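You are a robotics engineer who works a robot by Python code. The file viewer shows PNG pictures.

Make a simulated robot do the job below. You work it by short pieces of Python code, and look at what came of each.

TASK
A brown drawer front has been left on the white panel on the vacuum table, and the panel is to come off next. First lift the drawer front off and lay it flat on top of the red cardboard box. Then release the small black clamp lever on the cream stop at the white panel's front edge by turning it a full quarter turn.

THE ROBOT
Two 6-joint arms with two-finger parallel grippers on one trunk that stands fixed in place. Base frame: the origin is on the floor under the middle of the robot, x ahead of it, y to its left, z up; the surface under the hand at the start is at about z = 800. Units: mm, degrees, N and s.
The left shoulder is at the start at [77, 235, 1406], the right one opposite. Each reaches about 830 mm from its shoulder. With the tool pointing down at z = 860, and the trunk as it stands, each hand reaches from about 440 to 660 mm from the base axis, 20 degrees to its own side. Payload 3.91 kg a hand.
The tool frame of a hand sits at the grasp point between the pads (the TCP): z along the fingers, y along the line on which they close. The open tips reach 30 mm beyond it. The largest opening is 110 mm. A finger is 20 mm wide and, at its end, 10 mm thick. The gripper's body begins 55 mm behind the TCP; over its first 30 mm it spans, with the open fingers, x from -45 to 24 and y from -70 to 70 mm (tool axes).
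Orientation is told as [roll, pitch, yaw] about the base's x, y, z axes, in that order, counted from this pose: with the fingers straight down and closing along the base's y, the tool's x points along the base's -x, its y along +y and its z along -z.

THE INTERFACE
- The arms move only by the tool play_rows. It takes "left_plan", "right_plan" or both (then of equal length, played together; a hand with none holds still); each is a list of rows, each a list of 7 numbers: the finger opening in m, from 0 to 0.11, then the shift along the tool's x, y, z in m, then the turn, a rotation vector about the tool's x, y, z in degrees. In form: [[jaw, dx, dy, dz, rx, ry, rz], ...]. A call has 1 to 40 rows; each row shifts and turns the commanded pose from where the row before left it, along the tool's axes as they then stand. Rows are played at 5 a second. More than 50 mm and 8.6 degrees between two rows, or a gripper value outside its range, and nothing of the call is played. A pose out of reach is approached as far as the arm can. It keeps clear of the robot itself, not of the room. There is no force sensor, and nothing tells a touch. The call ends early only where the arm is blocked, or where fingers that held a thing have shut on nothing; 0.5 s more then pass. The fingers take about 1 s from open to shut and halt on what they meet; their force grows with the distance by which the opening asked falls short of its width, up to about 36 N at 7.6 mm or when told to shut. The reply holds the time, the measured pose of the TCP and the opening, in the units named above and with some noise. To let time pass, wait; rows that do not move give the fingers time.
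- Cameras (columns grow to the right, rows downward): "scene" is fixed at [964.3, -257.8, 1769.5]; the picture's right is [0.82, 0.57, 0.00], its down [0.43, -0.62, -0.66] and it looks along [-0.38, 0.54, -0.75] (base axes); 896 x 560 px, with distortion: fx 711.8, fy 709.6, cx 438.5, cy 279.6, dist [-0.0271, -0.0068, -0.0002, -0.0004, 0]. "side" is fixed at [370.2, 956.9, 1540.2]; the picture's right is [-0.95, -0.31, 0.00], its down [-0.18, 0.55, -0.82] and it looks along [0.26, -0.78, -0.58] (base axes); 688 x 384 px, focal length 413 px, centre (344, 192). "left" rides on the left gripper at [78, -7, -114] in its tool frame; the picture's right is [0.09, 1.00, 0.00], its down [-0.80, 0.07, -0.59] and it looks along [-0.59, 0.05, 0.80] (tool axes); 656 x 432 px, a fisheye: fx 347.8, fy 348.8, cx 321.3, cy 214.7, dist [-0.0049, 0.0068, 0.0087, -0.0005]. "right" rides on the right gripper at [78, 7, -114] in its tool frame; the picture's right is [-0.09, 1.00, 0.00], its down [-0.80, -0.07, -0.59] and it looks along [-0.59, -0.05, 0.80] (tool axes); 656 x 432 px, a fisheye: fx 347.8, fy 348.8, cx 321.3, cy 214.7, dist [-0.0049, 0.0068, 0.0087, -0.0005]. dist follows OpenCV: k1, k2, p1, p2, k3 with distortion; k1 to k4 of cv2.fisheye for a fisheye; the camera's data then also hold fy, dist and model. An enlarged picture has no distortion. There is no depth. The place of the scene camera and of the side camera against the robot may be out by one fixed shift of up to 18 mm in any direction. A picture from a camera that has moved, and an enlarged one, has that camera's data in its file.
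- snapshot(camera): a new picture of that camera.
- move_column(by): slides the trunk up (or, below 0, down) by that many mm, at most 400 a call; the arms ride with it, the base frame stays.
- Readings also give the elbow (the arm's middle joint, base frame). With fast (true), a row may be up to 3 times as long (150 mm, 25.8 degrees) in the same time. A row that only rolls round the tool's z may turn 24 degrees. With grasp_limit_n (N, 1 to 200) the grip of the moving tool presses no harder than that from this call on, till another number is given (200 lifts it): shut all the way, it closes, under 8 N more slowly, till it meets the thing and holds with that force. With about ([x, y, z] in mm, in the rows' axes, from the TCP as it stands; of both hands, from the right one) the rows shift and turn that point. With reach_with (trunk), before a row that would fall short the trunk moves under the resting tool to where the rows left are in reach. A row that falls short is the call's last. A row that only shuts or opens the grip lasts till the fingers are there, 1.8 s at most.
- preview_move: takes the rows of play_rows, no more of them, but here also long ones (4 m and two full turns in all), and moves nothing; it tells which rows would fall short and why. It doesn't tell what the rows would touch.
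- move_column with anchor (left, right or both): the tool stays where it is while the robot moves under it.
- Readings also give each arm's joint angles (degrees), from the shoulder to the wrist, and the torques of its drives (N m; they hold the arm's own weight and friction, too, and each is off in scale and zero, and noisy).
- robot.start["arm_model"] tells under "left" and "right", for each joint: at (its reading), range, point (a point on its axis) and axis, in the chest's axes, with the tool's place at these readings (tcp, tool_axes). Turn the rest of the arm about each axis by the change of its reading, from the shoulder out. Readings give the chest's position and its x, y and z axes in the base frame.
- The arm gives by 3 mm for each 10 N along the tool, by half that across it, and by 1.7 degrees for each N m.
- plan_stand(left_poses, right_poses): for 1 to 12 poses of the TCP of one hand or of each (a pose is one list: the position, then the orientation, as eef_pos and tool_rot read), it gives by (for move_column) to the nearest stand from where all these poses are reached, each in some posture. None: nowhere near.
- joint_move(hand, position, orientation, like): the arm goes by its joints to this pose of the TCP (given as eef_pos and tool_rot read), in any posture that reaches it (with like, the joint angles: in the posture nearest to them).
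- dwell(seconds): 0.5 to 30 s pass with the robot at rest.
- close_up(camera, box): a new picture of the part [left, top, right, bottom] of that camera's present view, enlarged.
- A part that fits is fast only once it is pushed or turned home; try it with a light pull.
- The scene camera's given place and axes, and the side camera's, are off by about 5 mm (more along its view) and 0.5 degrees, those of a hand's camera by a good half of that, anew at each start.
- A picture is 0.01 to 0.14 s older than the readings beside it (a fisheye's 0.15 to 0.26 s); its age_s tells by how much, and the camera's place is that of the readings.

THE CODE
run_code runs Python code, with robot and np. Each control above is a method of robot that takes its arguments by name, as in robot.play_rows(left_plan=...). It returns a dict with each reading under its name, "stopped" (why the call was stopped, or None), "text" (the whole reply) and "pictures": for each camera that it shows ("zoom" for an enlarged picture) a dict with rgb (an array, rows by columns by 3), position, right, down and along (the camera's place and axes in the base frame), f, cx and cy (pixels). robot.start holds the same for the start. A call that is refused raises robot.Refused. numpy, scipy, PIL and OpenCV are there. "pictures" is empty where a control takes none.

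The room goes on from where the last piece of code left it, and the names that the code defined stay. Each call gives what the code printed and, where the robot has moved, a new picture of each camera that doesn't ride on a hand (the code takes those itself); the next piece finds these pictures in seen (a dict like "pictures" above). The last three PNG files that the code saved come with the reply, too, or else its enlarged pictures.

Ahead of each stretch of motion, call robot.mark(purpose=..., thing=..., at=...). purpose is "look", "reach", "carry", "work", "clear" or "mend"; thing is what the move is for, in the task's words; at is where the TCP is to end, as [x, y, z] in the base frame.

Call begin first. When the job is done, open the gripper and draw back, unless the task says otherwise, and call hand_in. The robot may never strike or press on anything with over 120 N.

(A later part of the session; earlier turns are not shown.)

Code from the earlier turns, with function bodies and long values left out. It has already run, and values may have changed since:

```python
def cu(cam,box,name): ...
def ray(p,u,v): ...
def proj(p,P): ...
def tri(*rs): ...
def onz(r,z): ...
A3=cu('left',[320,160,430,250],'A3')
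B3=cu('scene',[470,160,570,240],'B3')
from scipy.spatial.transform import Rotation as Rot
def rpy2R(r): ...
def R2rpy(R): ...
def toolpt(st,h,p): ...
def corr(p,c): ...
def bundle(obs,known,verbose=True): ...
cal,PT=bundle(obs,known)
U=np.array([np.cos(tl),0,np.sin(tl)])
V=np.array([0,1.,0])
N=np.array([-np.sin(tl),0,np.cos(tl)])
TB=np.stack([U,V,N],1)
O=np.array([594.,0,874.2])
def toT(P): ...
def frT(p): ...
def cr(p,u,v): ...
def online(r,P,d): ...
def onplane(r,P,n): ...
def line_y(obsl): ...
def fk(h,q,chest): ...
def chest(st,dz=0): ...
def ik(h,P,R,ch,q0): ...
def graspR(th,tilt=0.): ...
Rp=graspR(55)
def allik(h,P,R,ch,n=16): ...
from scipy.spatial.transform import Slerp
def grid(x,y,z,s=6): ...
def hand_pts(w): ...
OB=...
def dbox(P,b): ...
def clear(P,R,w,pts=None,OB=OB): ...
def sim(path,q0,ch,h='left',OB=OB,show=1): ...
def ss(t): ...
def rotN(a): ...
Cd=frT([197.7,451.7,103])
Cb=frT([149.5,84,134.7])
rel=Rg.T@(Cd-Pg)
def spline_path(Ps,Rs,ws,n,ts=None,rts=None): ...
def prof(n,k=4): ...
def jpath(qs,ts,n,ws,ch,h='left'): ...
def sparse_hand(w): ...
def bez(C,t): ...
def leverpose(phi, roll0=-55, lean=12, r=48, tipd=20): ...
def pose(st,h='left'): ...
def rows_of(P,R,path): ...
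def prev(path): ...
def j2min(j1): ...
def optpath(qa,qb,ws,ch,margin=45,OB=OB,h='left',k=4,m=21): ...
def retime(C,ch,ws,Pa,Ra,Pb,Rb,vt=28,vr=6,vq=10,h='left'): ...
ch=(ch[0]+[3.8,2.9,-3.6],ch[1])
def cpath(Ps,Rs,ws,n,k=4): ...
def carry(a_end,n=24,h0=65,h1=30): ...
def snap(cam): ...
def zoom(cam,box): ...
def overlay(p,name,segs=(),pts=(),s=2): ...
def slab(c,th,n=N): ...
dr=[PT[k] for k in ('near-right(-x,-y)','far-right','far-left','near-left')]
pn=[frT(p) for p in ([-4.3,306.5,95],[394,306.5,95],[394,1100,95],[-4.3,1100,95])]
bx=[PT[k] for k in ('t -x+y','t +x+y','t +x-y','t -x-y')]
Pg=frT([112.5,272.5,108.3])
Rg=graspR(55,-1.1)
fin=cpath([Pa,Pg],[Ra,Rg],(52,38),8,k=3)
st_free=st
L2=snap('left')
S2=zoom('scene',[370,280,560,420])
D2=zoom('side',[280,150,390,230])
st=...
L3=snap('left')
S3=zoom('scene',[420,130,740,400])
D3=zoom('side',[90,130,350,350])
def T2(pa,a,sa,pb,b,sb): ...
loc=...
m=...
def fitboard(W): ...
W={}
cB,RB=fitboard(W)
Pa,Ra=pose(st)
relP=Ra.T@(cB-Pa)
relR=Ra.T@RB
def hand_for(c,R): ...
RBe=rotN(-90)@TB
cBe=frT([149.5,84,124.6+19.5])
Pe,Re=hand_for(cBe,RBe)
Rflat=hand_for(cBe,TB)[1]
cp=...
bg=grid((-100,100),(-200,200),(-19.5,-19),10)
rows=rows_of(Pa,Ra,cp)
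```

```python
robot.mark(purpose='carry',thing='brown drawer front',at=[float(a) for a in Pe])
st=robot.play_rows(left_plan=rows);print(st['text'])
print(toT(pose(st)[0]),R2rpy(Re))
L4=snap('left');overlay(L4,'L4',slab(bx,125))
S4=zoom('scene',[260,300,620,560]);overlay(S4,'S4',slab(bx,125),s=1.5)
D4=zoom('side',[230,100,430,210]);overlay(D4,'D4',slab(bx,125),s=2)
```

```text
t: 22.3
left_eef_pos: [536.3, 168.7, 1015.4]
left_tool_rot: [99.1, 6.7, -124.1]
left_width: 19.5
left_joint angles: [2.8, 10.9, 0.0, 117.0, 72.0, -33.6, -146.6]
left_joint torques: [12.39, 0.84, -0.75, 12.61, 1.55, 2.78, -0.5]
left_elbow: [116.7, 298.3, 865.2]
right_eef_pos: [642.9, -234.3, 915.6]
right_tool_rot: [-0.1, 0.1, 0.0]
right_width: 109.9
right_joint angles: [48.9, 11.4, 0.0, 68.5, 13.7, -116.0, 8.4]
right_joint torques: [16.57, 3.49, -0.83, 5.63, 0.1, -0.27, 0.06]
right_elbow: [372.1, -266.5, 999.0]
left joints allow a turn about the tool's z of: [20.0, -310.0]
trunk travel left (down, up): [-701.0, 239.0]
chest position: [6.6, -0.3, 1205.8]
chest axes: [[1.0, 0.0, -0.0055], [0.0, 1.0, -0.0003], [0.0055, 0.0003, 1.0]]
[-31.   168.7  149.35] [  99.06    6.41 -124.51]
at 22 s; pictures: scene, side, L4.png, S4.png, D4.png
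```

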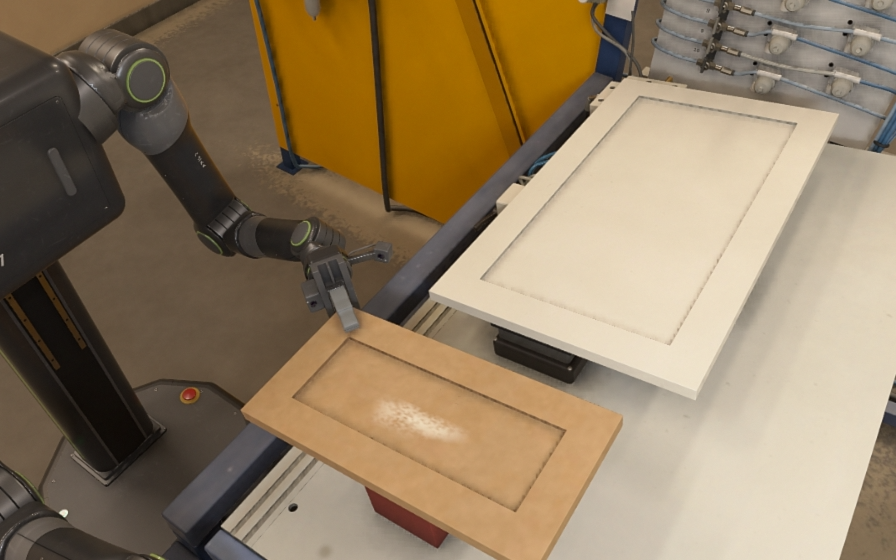

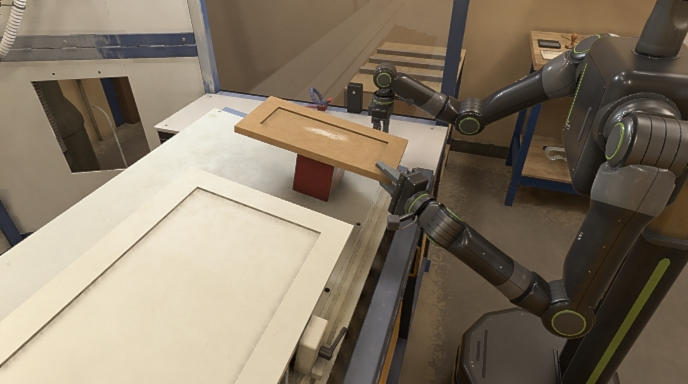

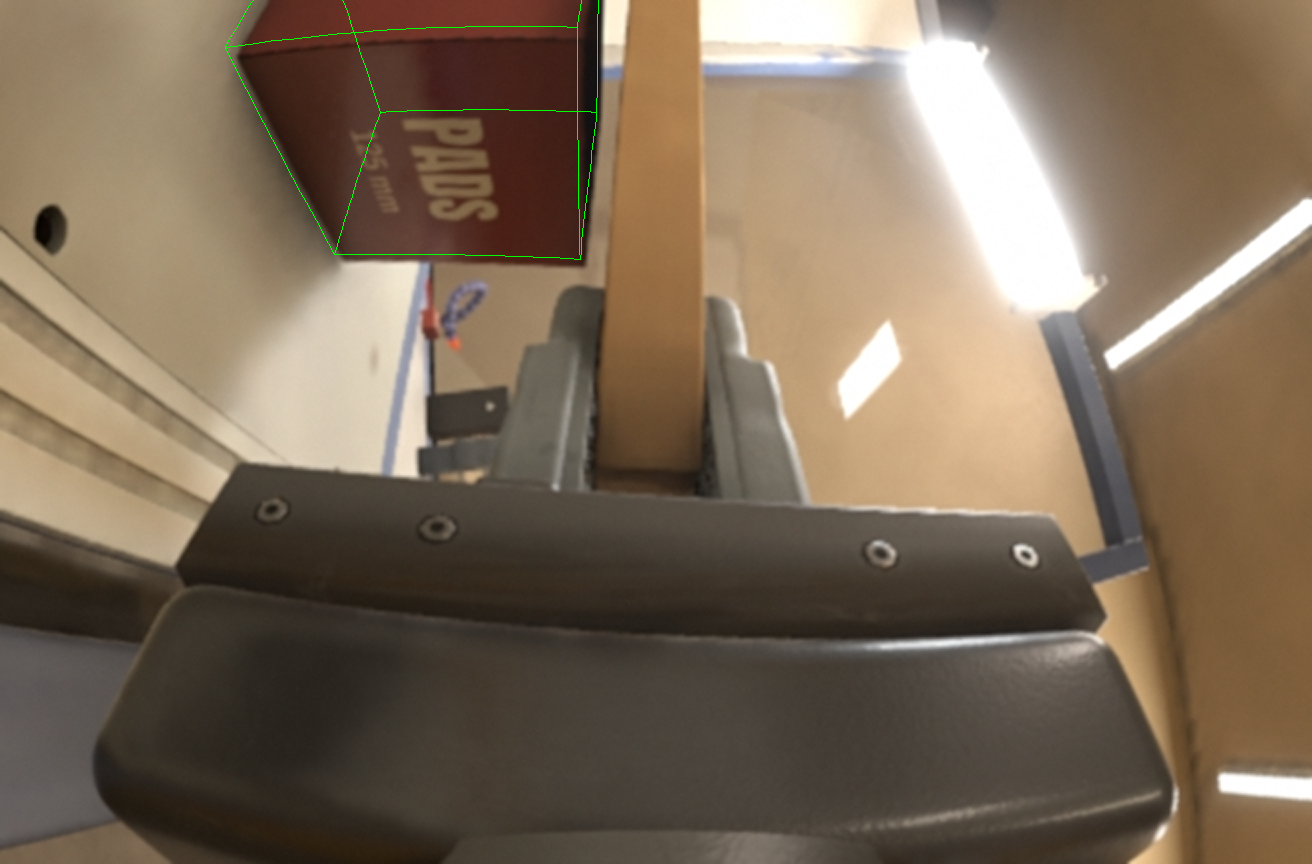

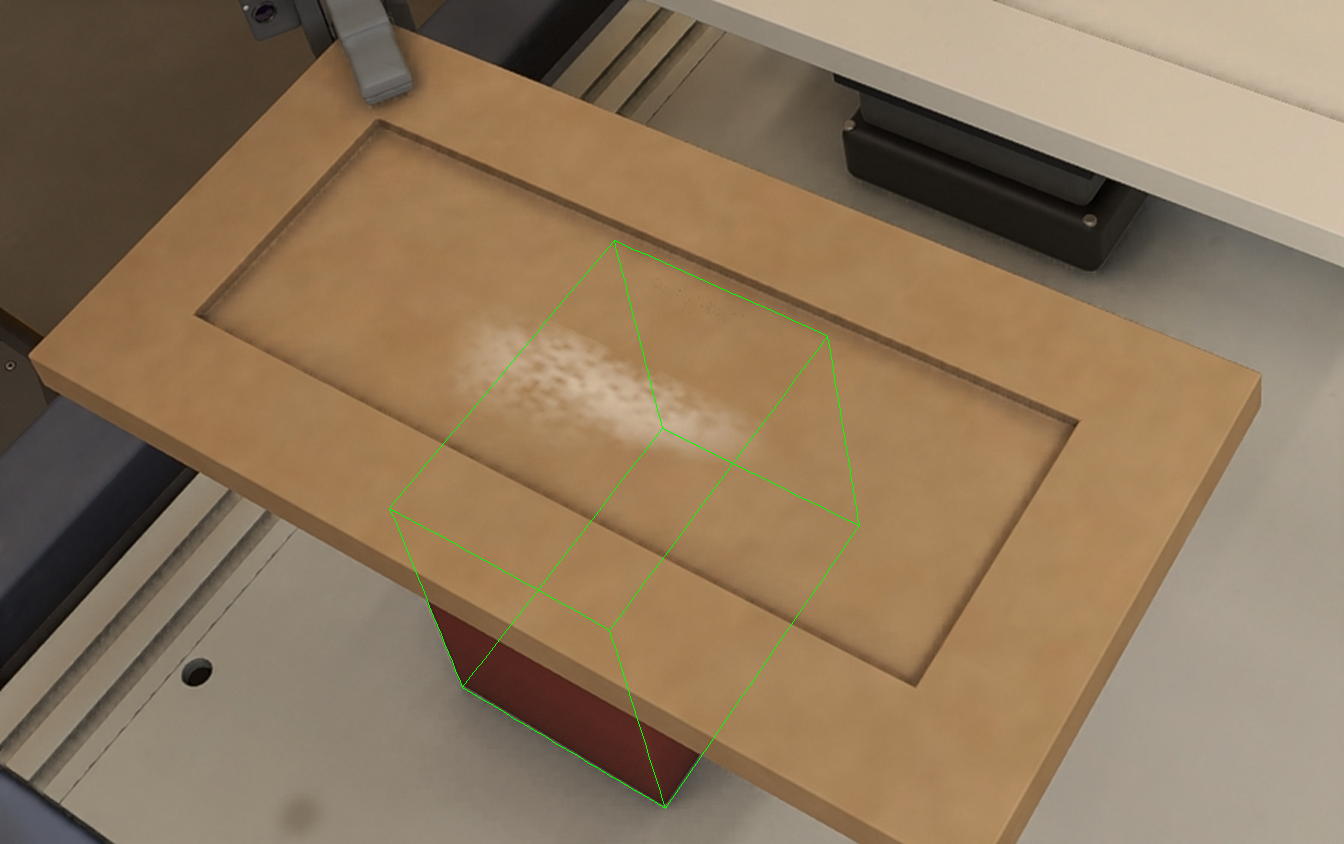

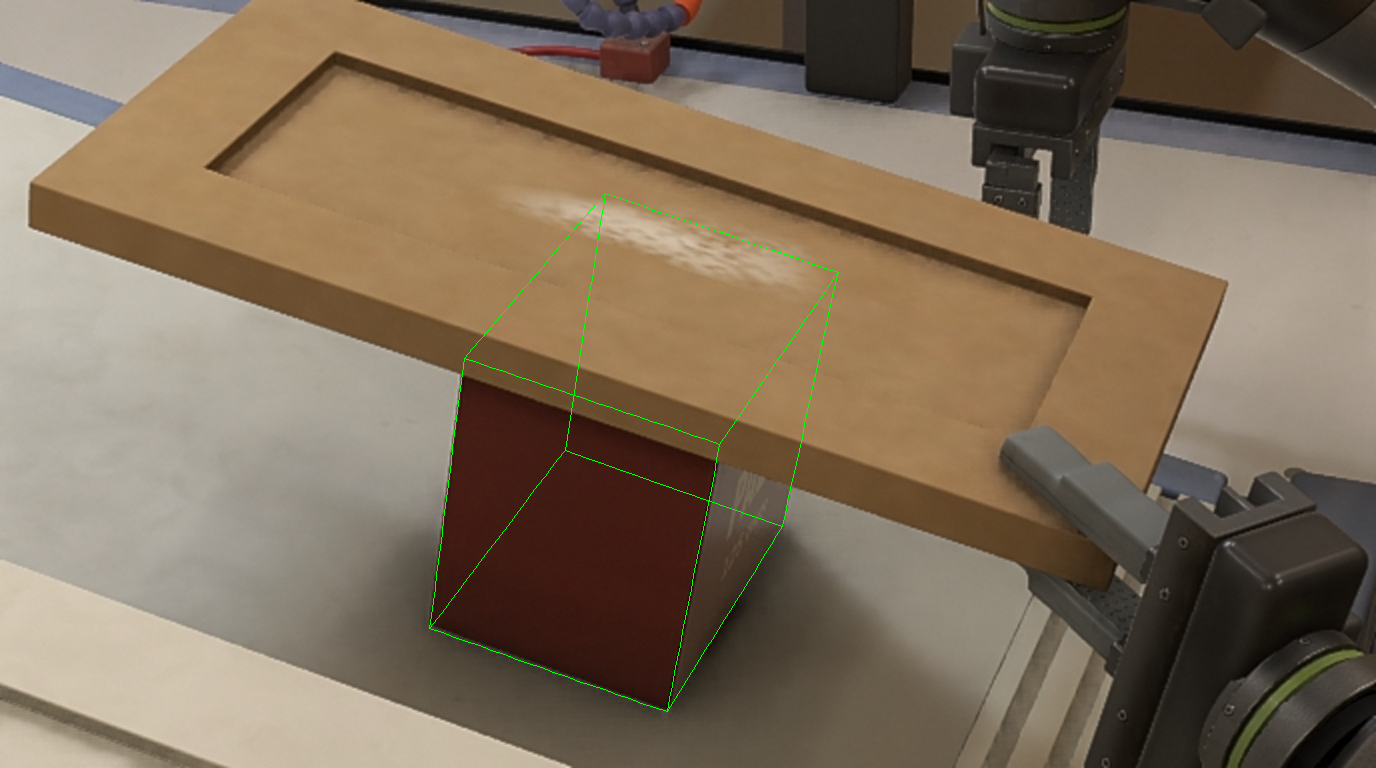

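```python
m={'nl':((1261,373),(29,183)),'fr':((28,354),(1228,281)),'inl':((1080,421),(204,167)),'ifl':((917,687),(335,52)),'ifr':((193,314),(1092,297))}
W={}
for k,(a,b) in m.items():
    X=T2(S4,a,1.5,D4,b,2);W[k]=X[0];print(k,toT(X[0]),X[1])
cB,RB=fitboard(W)
```

```text
nl [351.85 188.5  159.45] [0.4, 0.4]
fr [-45.64 -15.   157.05] [0.2, 0.2]
inl [308.19 142.8  159.3 ] [0.3, 0.3]
ifl [309.31  33.   158.18] [0.0, 0.0]
ifr [ -1.26  29.7  157.26] [0.2, 0.2]
centre(top) [153.38  86.5  158.25] euler in table [-89.45  -0.15   0.45] err 1.0167174703219133
at 22 s; pictures: none, as the robot has not moved
```

```python
Pa,Ra=pose(st)
relP=Ra.T@(cB-Pa);relR=Ra.T@RB
Pe,Re=hand_for(frT([150,84,124.6+19.0]),Rot.from_rotvec(V*np.radians(.3)).as_matrix()@RBe)
print(toT(Pe),R2rpy(Re))
st=robot.play_rows(left_plan=rows_of(Pa,Ra,cpath([Pa,Pe+N*5,Pe],[Ra,Re,Re],(0,0),7,k=2)));print(st['text'])
print(toT(pose(st)[0]))
L5=zoom('left',[220,0,400,160]);overlay(L5,'L5',s=1.5)
R5=snap('right');overlay(R5,'R5',s=1.5)
```

```text
[-33.65 167.9  135.5 ] [  98.92    6.16 -124.74]
rows 7 max step 0.0028 0.23
t: 24.5
left_eef_pos: [537.7, 168.4, 1002.2]
left_tool_rot: [99.4, 6.1, -124.7]
left_width: 19.5
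left_joint angles: [2.0, 10.4, 0.0, 114.7, 77.1, -33.2, -152.3]
left_joint torques: [12.75, 1.97, -0.53, 11.91, 1.38, 2.32, -0.34]
left_elbow: [113.1, 296.7, 857.4]
right_eef_pos: [642.8, -234.3, 915.7]
right_tool_rot: [-0.1, 0.1, 0.0]
right_width: 109.9
right_joint angles: [48.9, 11.4, 0.0, 68.5, 13.7, -116.0, 8.4]
right_joint torques: [16.88, 3.47, -0.89, 5.66, 0.08, -0.24, 0.03]
right_elbow: [372.1, -266.5, 999.0]
left joints allow a turn about the tool's z of: [20.0, -320.0]
trunk travel left (down, up): [-701.0, 239.0]
chest position: [6.4, -0.3, 1205.8]
chest axes: [[1.0, 0.0, -0.0053], [0.0, 1.0, -0.0003], [0.0053, 0.0003, 1.0]]
[-32.03 168.4  136.12]
at 24 s; pictures: scene, side, L5.png, R5.png
```

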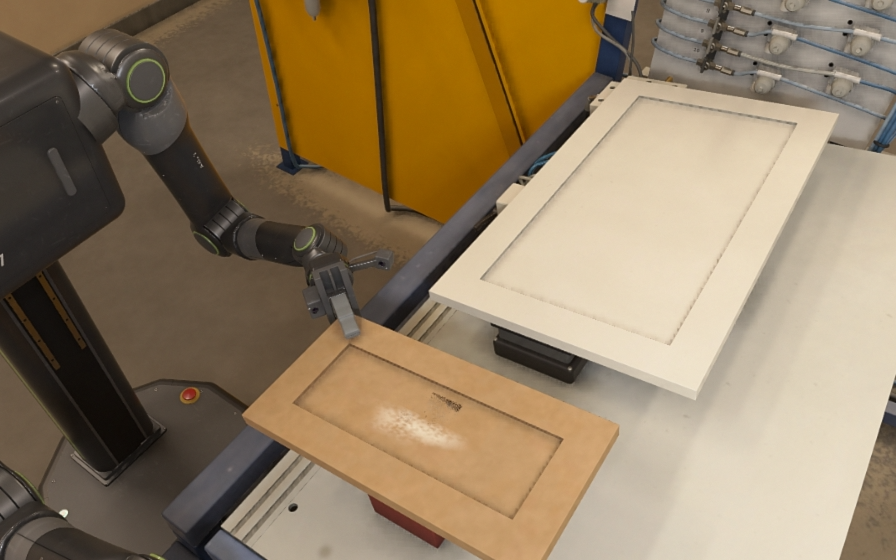

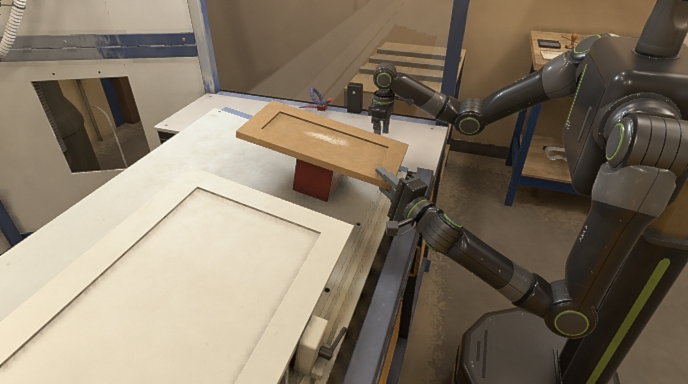

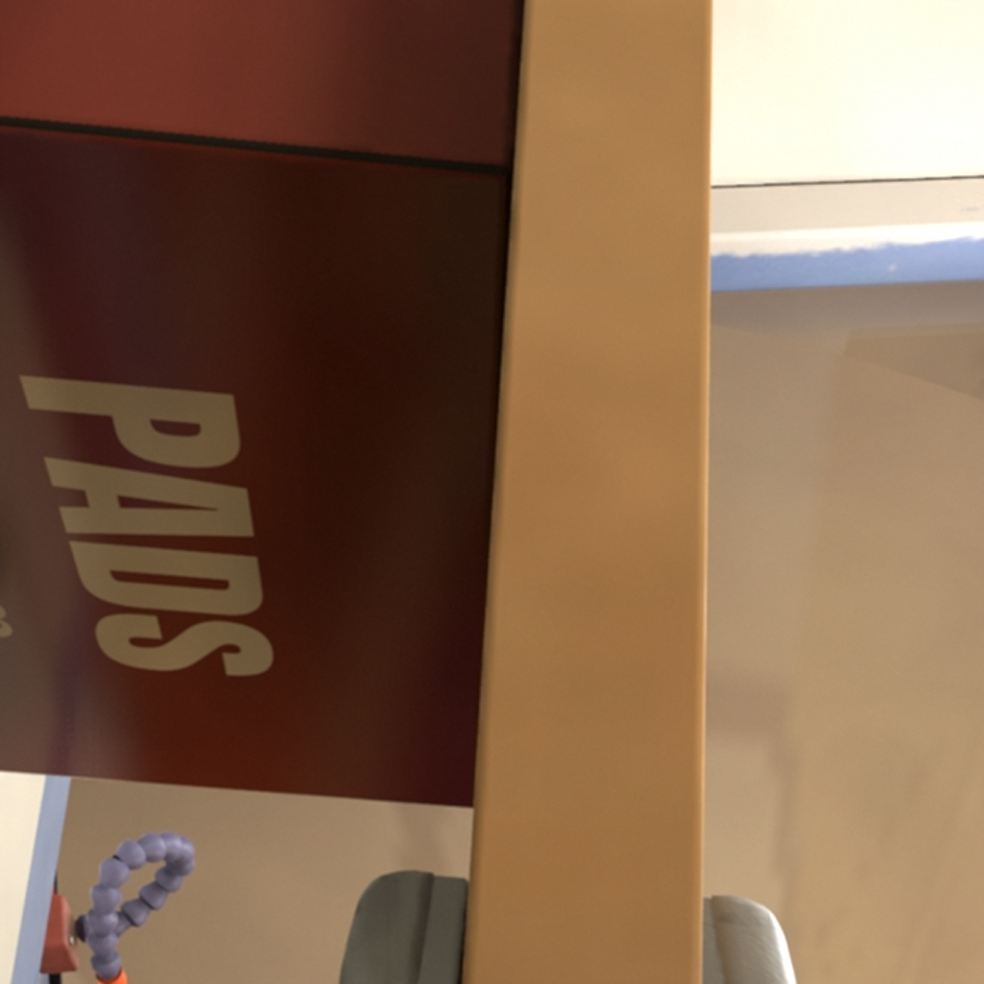

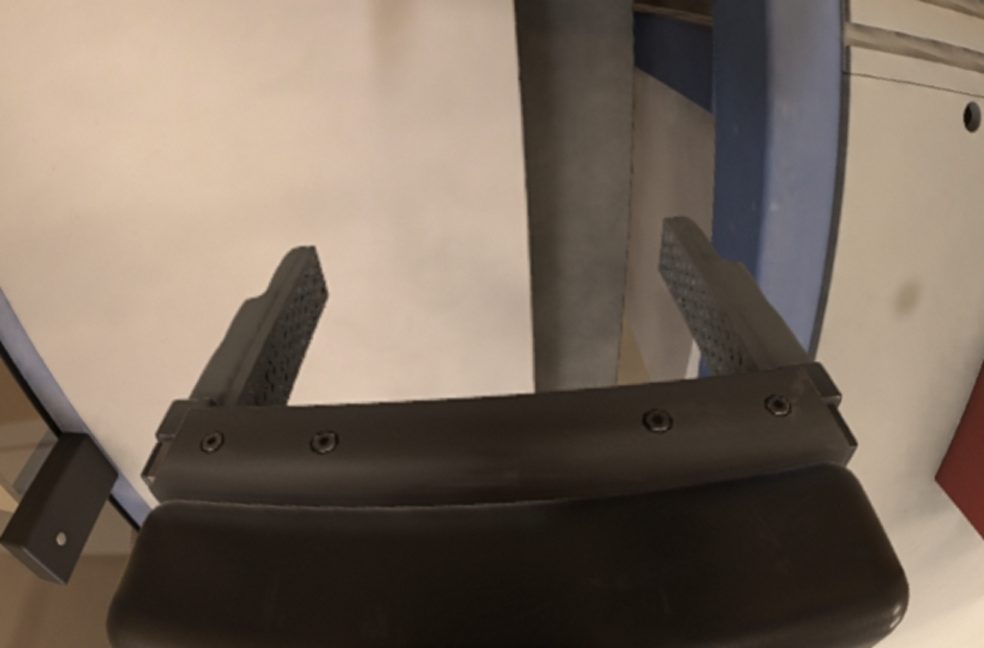

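```python
Hub=frT([-58,574.5,41.5])
def lp(phi): return leverpose(phi,roll0=-55,lean=12,r=52,tipd=18)
PL,RL=lp(0);PLpre=PL-RL[:,2]*42
Pa,Ra=pose(st);Pa2=Pa-N*1.5
OB3=dict(OB);OB3['drawer']=((-50,352),(-17,186),(126,145));OB3['lever']=((-70,-36),(512,585),(31,51));del OB3['pod']
Pout=Pa2+(-.6*U+.8*V)*62
def seg(Ps,Rs,ws,fr):
    Ps=np.array(Ps,float);r0=Rot.from_matrix(Rs[0]);rv=np.array([(Rot.from_matrix(r)*r0.inv()).as_rotvec() for r in Rs])
    return [(bez(Ps,t),(Rot.from_rotvec(bez(rv,t))*r0).as_matrix(),ws[0]+(ws[1]-ws[0])*ss((t-.3)/.5)) for t in fr]
out=seg([Pa2,Pout],[Ra,Ra],(46,46),[.08,.24,.46,.72,1])
v=np.minimum(1,np.arange(23,0,-1)/4);fr=np.minimum(1,np.cumsum(v)/v.sum())
print(np.degrees(Rot.from_matrix(Ra.T@RL).magnitude()))
go=seg([Pout,Pout+(-.6*U+.8*V)*85+N*5,PLpre-RL[:,2]*70-U*25,PLpre],[Ra,Slerp([0,1],Rot.from_matrix([Ra,RL]))(.2).as_matrix(),Slerp([0,1],Rot.from_matrix([Ra,RL]))(.75).as_matrix(),RL],(46,30),fr)
q=sim(out+go,st['left_joint angles'],ch,OB=OB3,show=2)
turn=[(*lp(f),11) for f in range(0,91,10)]
q=sim(turn,q,ch,show=3)
rows_of(Pa2,Ra,out+go)
print(prev(out+go+turn+[(*lp(96),11)]))
```

```text
111.18554378756494
0 [ 535.  172. 1000.] [   2.   11.    0.  115.   78.  -33. -152.] 0.0 elb [114. 303. 861.] ('fing', 'drawer') 12.4
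2 [521. 191. 998.] [  -1.   15.    0.  116.   83.  -31. -154.] 0.0 elb [ 98. 328. 865.] ('fing', 'drawer') 12.7
4 [501. 218. 994.] [  -5.   21.    0.  117.   93.  -28. -159.] 0.0 elb [ 74. 364. 877.] ('fing', 'drawer') 14.7
6 [489. 239. 992.] [  -8.   25.    0.  122.   76.  -25. -141.] 0.0 elb [ 54. 386. 887.] ('fing', 'drawer') 30.7
8 [479. 262. 990.] [ -10.   29.    0.  127.   52.  -26. -117.] 0.0 elb [ 40. 408. 901.] ('fing', 'drawer') 53.3
10 [472. 287. 986.] [-11.  33.   0. 131.  30. -32. -96.] 0.0 elb [ 34. 428. 914.] ('fing', 'panel') 71.3
12 [468. 313. 982.] [-11.  36.   0. 135.  18. -44. -85.] 0.0 elb [ 38. 441. 922.] ('fing', 'panel') 74.4
14 [467. 340. 976.] [ -9.  37.   0. 136.  11. -57. -82.] 0.0 elb [ 51. 445. 923.] ('fing', 'panel') 70.5
16 [468. 368. 971.] [ -5.  35.   0. 136.   5. -71. -83.] 0.0 elb [ 74. 438. 917.] ('fing', 'panel') 63.8
18 [472. 394. 964.] [ -0.  32.   0. 134.  -2. -83. -88.] 0.0 elb [101. 423. 907.] ('fing', 'panel') 59.3
20 [478. 419. 957.] [  4.  29.   0. 129. -10. -91. -93.] 0.0 elb [128. 405. 899.] ('fing', 'panel') 56.2
22 [487. 442. 949.] [  8.  26.   0. 123. -19. -96. -97.] 0.0 elb [154. 388. 895.] ('fing', 'panel') 51.7
24 [497. 462. 941.] [  12.   24.    0.  115.  -27.  -98. -100.] 0.0 elb [178. 375. 895.] ('fing', 'lever') 32.4
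26 [505. 472. 935.] [  14.   23.    0.  110.  -32.  -99. -101.] 0.0 elb [192. 369. 897.] ('fing', 'lever') 20.7
27 [506. 474. 934.] [  15.   23.    0.  109.  -33.  -99. -101.] 0.0 elb [194. 368. 897.] ('fing', 'lever') 18.5
 max dq 12.5 err 0.0 {('fing', 'drawer'): 12.4, ('fing', 'lever'): 18.5, ('body', 'panel'): 27.1}
0 [519. 508. 913.] [ 14.  27.   0. 102. -28. -93. -96.] 0.0 elb [191. 391. 907.] ('fing', 'stop') 13.5
3 [513. 522. 944.] [ 15.  51.   0. 105.  25. -97. -82.] 0.0 elb [180. 504. 997.] ('fing', 'stop') 9.8
6 [509. 550. 964.] [ 13.  69.   0.  89.  73. -79. -87.] 0.0 elb [ 151.  560. 1086.] ('fing', 'stop') 9.3
9 [509. 585. 968.] [  22.   67.    0.   57.  101.  -90. -112.] 0.0 elb [ 187.  553. 1089.] ('fing', 'stop') 9.3
 max dq 18.3 err 0.0 {('fing', 'table'): 25.5, ('fing', 'stop'): 9.3, ('body', 'panel'): 18.4}
rows 28 max step 0.0174 6.02
every row is in reach
at 24 s; pictures: scene, side
```

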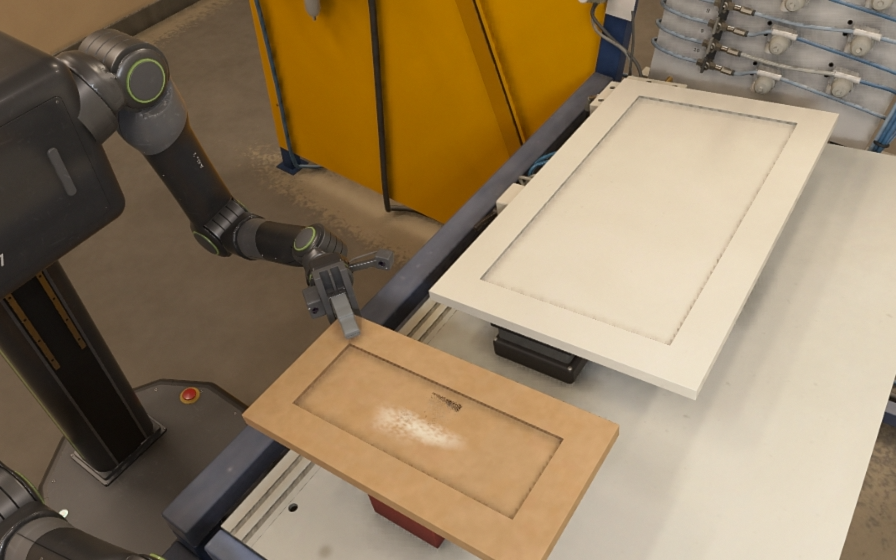

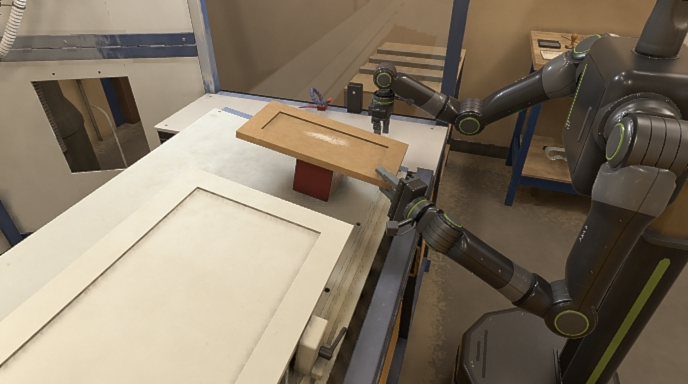

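```python
robot.mark(purpose='clear',thing='brown drawer front',at=[float(a) for a in Pout])
st=robot.play_rows(left_plan=rows_of(Pa,Ra,[(Pa2,Ra,0),(Pa2,Ra,46)]));print(st['text'])
L6=snap('left');overlay(L6,'L6',slab(bx,125),s=1.5)
S6=zoom('scene',[260,300,620,560]);overlay(S6,'S6',slab(bx,125),s=1.5)
D6=zoom('side',[230,100,430,210]);overlay(D6,'D6',slab(bx,125),s=2)
```

```text
rows 2 max step 0.0015 0.0
t: 26.1
left_eef_pos: [539.7, 169.5, 999.9]
left_tool_rot: [99.0, 6.0, -125.0]
left_width: 46.3
left_joint angles: [2.1, 10.5, 0.0, 114.2, 77.4, -33.4, -152.5]
left_joint torques: [7.54, 2.47, -0.52, 6.64, 0.43, 0.57, -0.21]
left_elbow: [110.2, 298.7, 862.3]
right_eef_pos: [642.4, -235.7, 916.0]
right_tool_rot: [-0.1, 0.1, 0.0]
right_width: 109.9
right_joint angles: [49.0, 11.4, 0.0, 68.2, 13.7, -115.8, 8.3]
right_joint torques: [16.75, 3.72, -0.94, 5.99, 0.08, -0.26, 0.04]
right_elbow: [370.5, -269.7, 997.5]
left joints allow a turn about the tool's z of: [20.0, -320.0]
trunk travel left (down, up): [-701.0, 239.0]
chest position: [4.3, -0.3, 1205.2]
chest axes: [[1.0, 0.0, -0.0041], [0.0, 1.0, -0.0002], [0.0041, 0.0002, 1.0]]
at 26 s; pictures: scene, side, L6.png, S6.png, D6.png
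```

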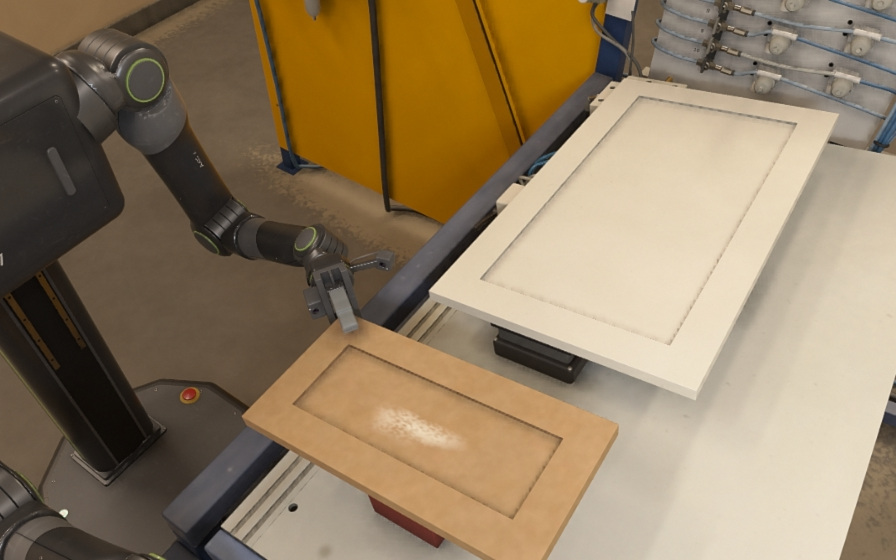

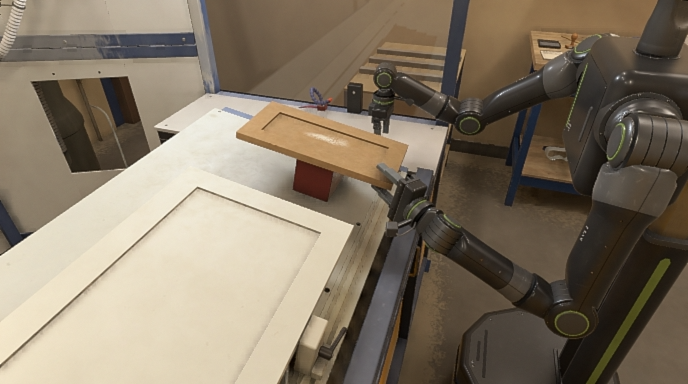

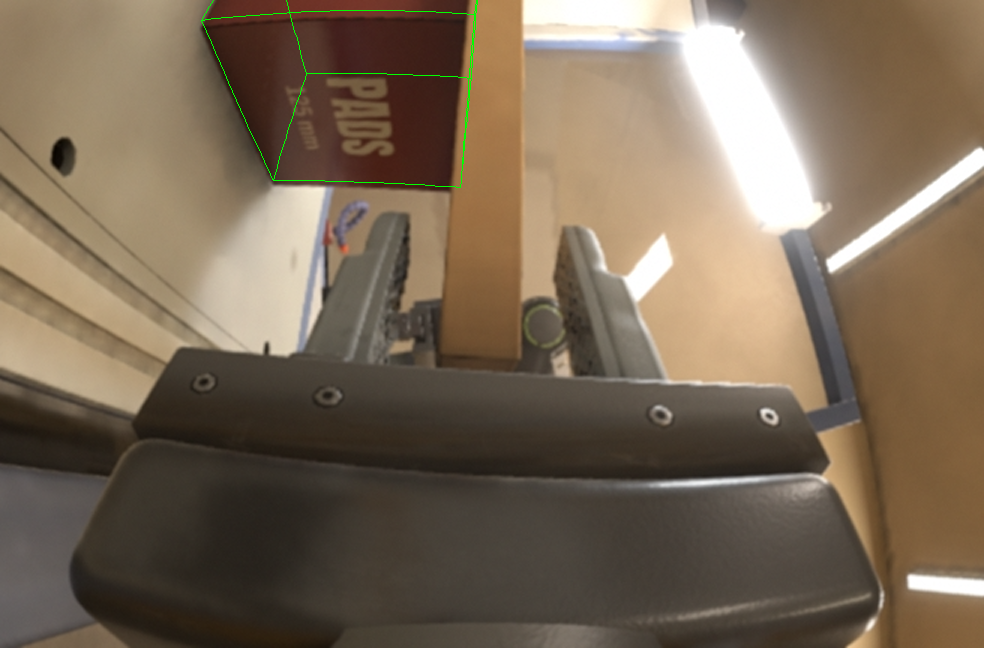

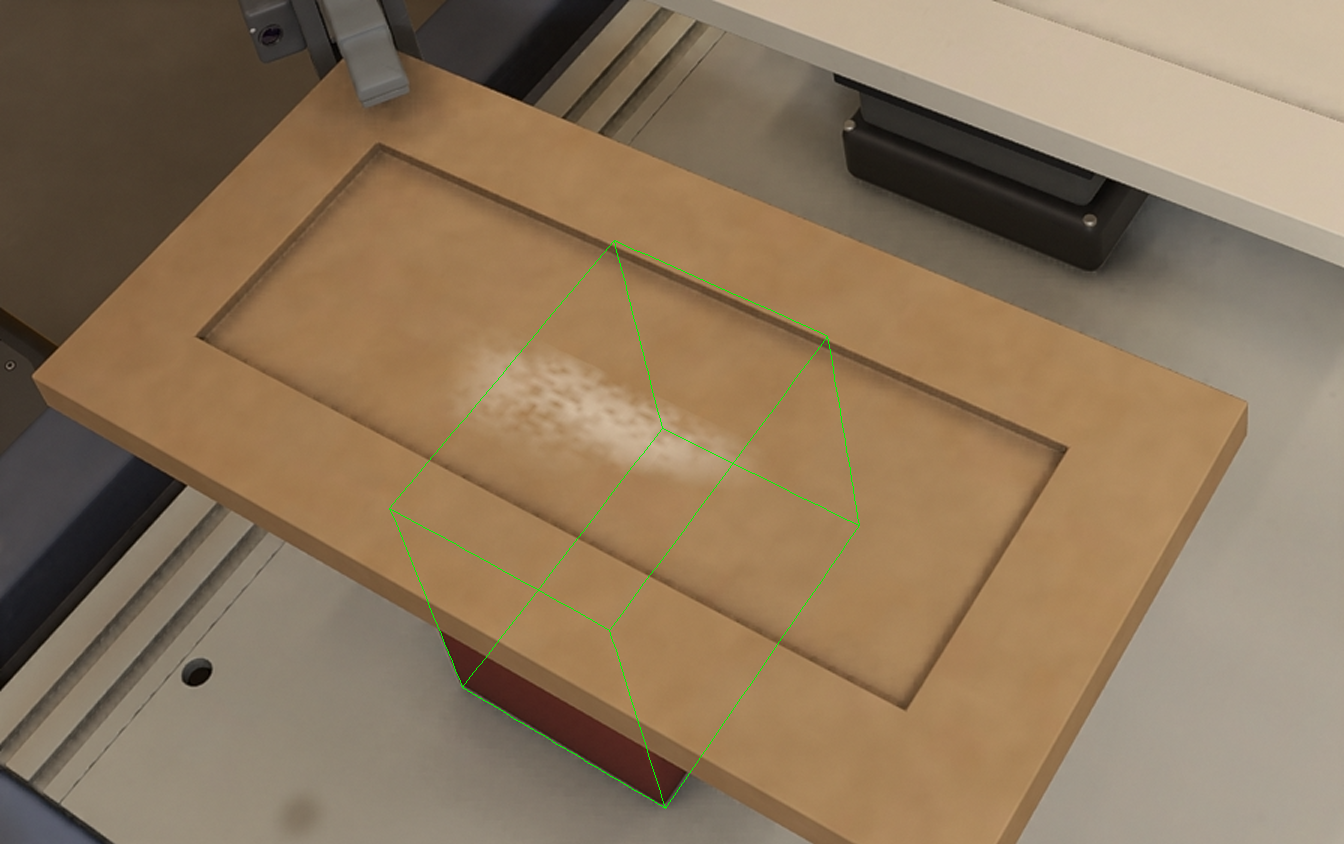

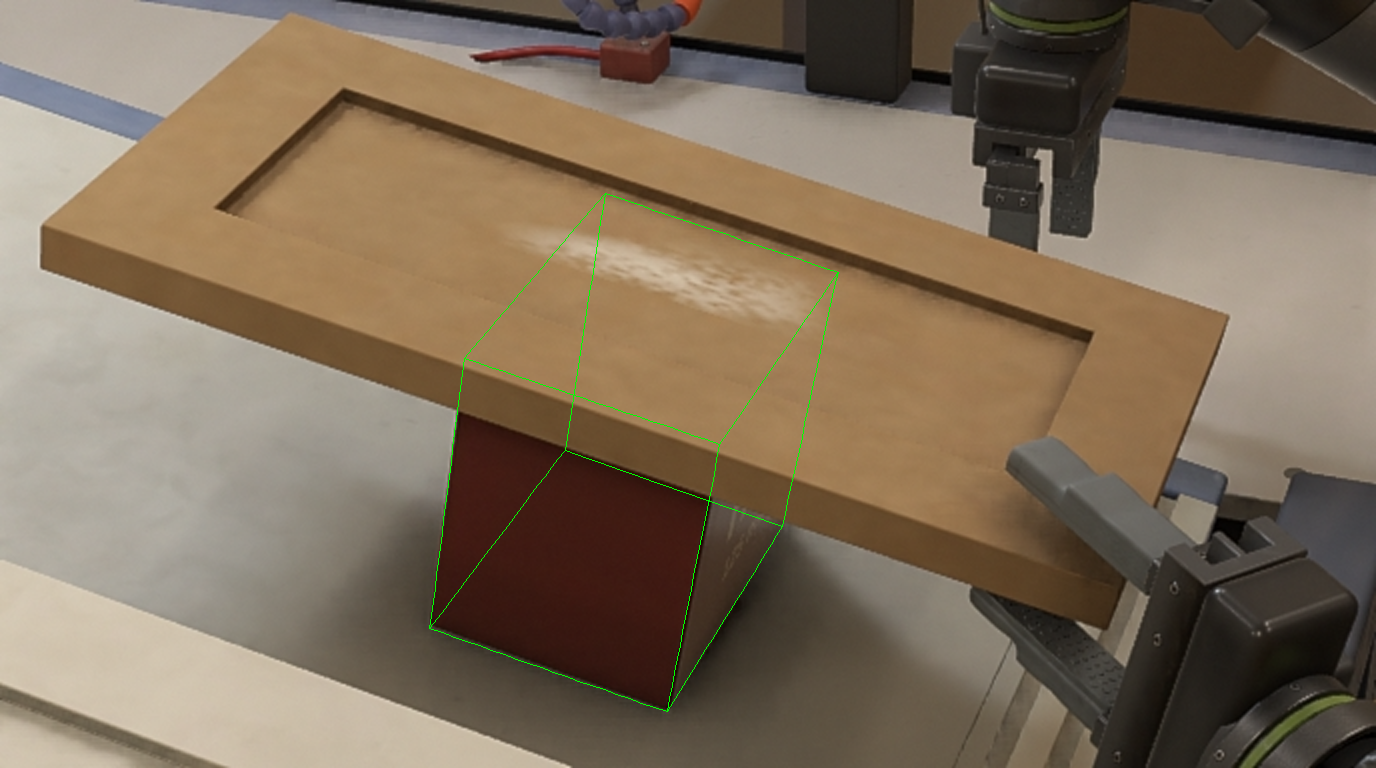

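```python
Pa,Ra=pose(st)
out=seg([Pa,Pout],[Ra,Ra],(46,46),[.1,.3,.55,.8,1])
st=robot.play_rows(left_plan=rows_of(Pa,Ra,out))
if st['stopped'] is None:
    robot.mark(purpose='reach',thing='black clamp lever',at=[float(a) for a in PL])
    Pa,Ra=pose(st);sl=Slerp([0,1],Rot.from_matrix([Ra,RL]))
    go=seg([Pa,Pa+(-.6*U+.8*V)*85+N*5,PLpre-RL[:,2]*70-U*25,PLpre],[Ra,sl(.2).as_matrix(),sl(.75).as_matrix(),RL],(46,30),prof(23,3))
    st=robot.play_rows(left_plan=rows_of(Pa,Ra,go))
print(st['text']);print(PLpre,R2rpy(RL))
lev=[PT['hub'],PT['tip'],PT['neck'],PT['stop -y'],PT['stop +y']]
L7=zoom('left',[230,60,430,240]);overlay(L7,'L7',pts=lev,s=1.5)
D7=zoom('side',[280,300,380,378]);overlay(D7,'D7',pts=lev+[toolpt(st,'left',[x,y,30]) for x in (-10,10) for y in (-15,15)],s=2)
S7=zoom('scene',[440,165,540,245]);overlay(S7,'S7',pts=lev+[toolpt(st,'left',[x,y,30]) for x in (-10,10) for y in (-15,15)],s=1.5)
```

```text
rows 5 max step 0.0155 0.0
rows 23 max step 0.0142 6.16
t: 32.5
left_eef_pos: [505.7, 473.5, 934.4]
left_tool_rot: [29.8, 53.6, -75.5]
left_width: 30.5
left_joint angles: [14.4, 22.8, 0.0, 109.0, -32.7, -98.8, -100.9]
left_joint torques: [9.47, 6.98, -0.54, 6.06, -0.68, 0.53, -0.1]
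left_elbow: [189.3, 366.7, 899.5]
right_eef_pos: [642.3, -235.4, 916.2]
right_tool_rot: [-0.1, 0.1, 0.0]
right_width: 109.9
right_joint angles: [48.9, 11.4, 0.0, 68.3, 13.7, -115.9, 8.3]
right_joint torques: [16.61, 3.74, -0.82, 5.67, 0.09, -0.24, 0.02]
right_elbow: [370.3, -268.4, 998.8]
left joints allow a turn about the tool's z of: [70.0, -270.0]
trunk travel left (down, up): [-701.0, 239.0]
chest position: [6.2, 0.5, 1205.5]
chest axes: [[1.0, 0.0, -0.0044], [0.0, 1.0, -0.0006], [0.0044, 0.0006, 1.0]]
[506.09 474.42 934.35] [ 29.91  53.65 -75.41]
at 32 s; pictures: scene, side, L7.png, D7.png, S7.png
```

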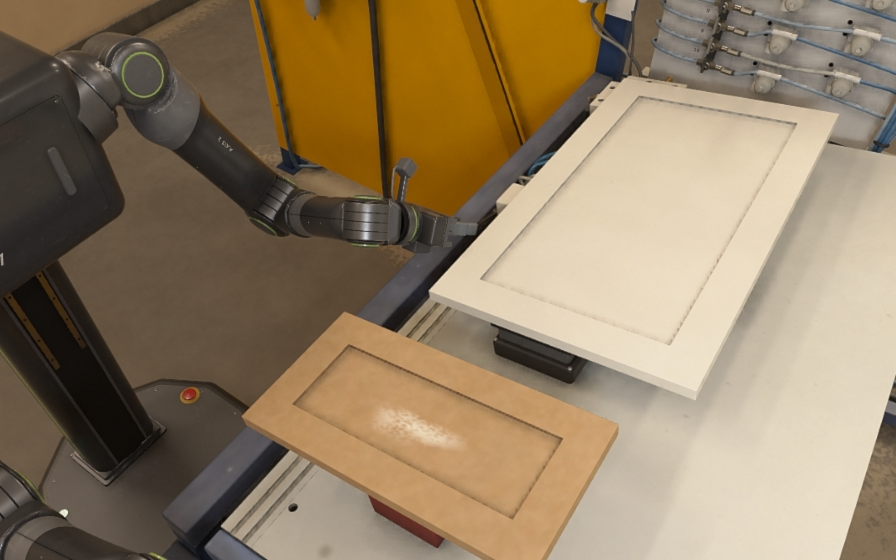

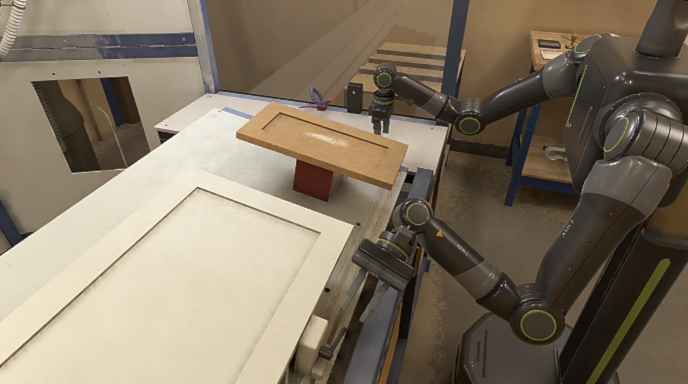

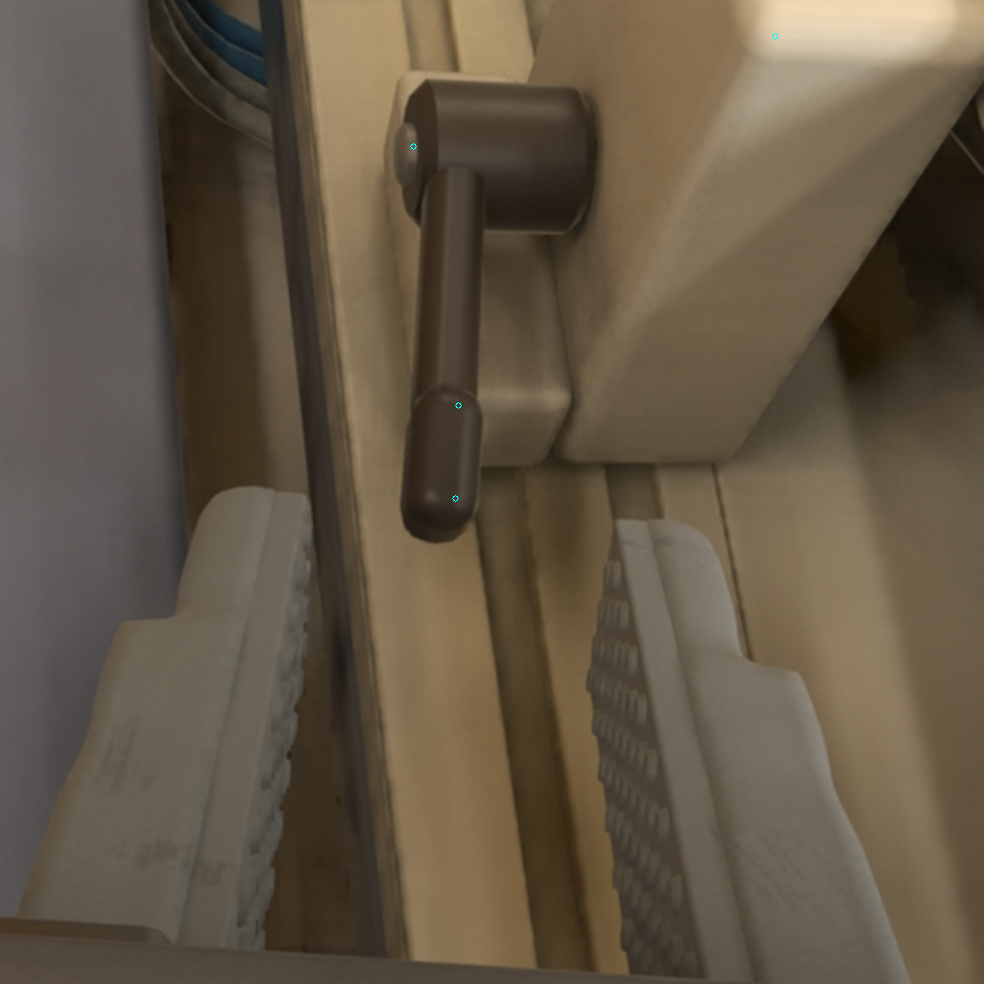

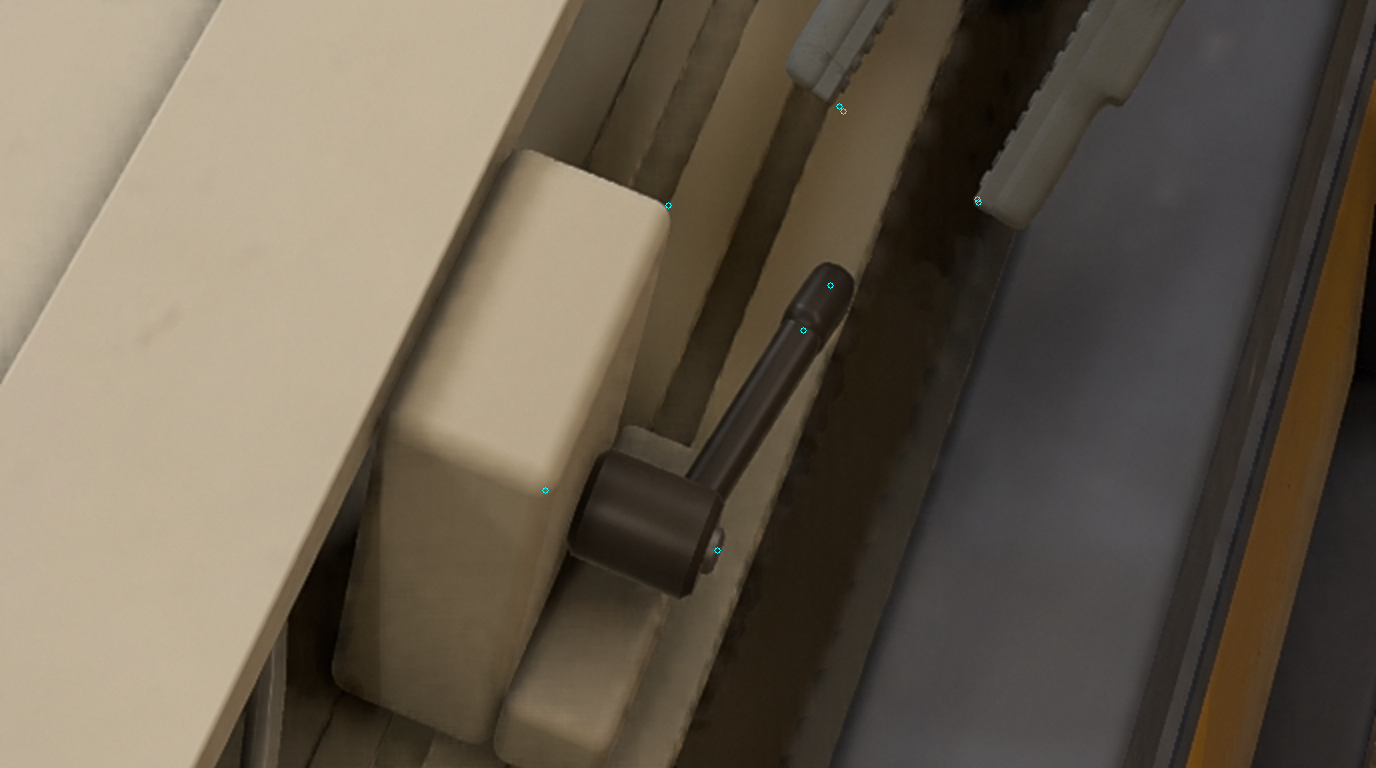

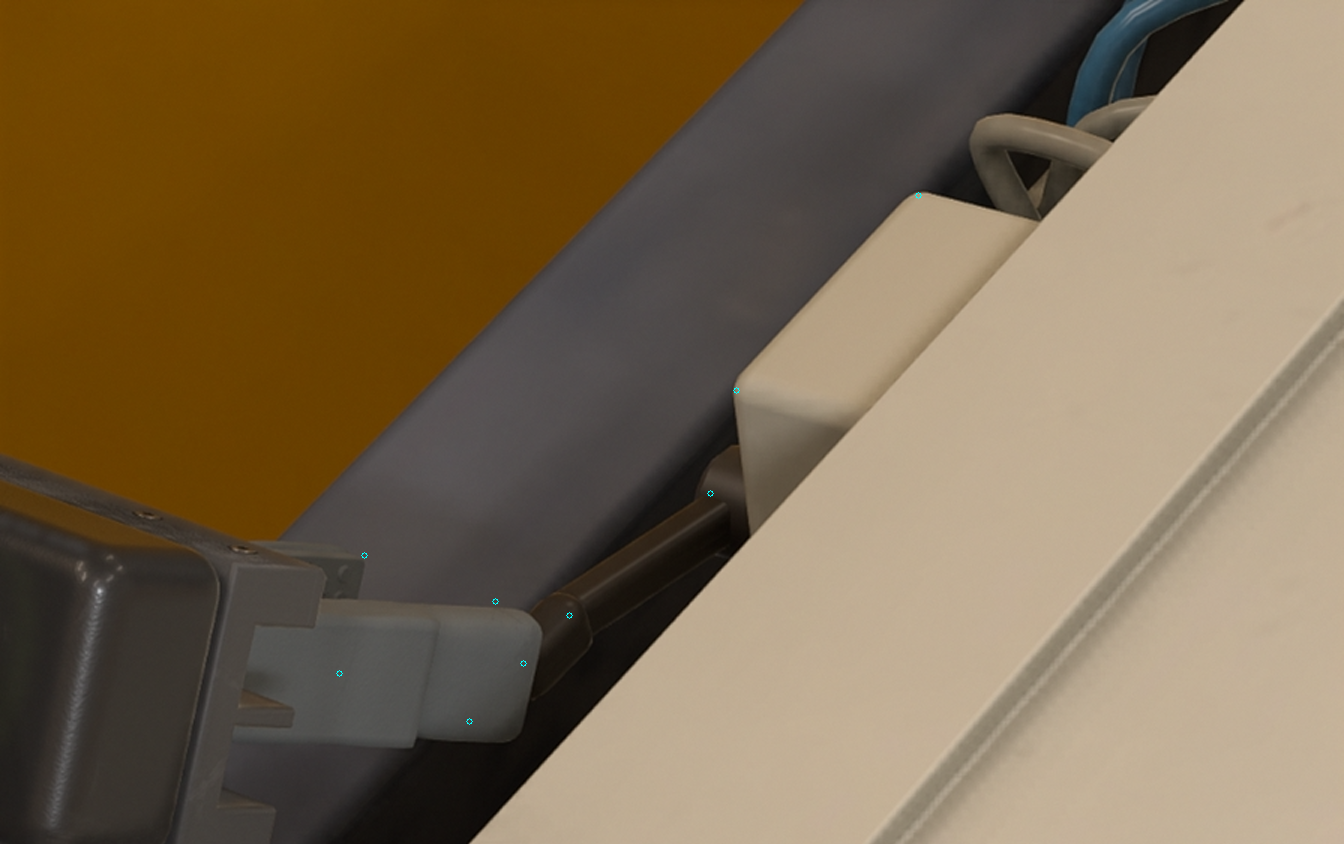

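```python
def T3(*o): 
    X=tri(*[cr(p,u/s,v/s) for p,u,v,s in o]);return toT(X[0]),X[1]
print('screw',T3((L7,403,154,1.5),(D7,718,551,2)),T3((L7,403,154,1.5),(D7,718,551,2),(A3,336,216,1)))
print('hub mid',T3((L7,498,156,1.5),(D7,647,523,2)),T3((L7,498,156,1.5),(D7,647,523,2),(A3,330,266,1)))
print('knob',T3((L7,441,466,1.5),(D7,820,302,2)),T3((L7,441,466,1.5),(D7,820,302,2),(A3,131,199,1),(B3,153,466,1)))
print('fingertips',T3((D7,832,103,2),(L7,602,610,1.5)),toT(toolpt(st,'left',[0,15.2,30])),T3((D7,978,203,2),(L7,305,575,1.5)),toT(toolpt(st,'left',[0,-15.2,30])))
Pa,Ra=pose(st)
k=frT(T3((L7,441,466,1.5),(D7,820,302,2))[0]);print('knob in tool',Ra.T@(k-Pa))
print('tip mid in tool',[Ra.T@(onplane(cr(L7,u/1.5,v/1.5),toolpt(st,'left',[0,0,30]),Ra[:,2])-Pa) for u,v in ((309,494),(616,520))])
```

```text
screw (array([-63.05, 572.7 ,  35.69]), [0.6, 0.6]) (array([-62.67, 572.8 ,  36.12]), [1.0, 0.2, 0.9])
hub mid (array([-49.73, 572.9 ,  35.66]), [0.5, 0.5]) (array([-49.46, 573.2 ,  36.02]), [1.0, 0.2, 0.8])
knob (array([-64.32, 521.8 ,  40.4 ]), [0.9, 0.9]) (array([-63.92, 522.3 ,  40.32]), [1.3, 0.8, 0.3, 0.9])
fingertips (array([-53.57, 493.3 ,  58.34]), [0.7, 0.7]) [-54.76 494.94  60.22] (array([-85.01, 499.8 ,  55.52]), [0.6, 0.6]) [-84.5  500.1   56.62]
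knob in tool [-0.8  -1.06 60.67]
tip mid in tool [array([  8.34, -16.16,  30.  ]), array([ 8.12, 15.72, 30.  ])]
at 32 s; pictures: none, as the robot has not moved
```

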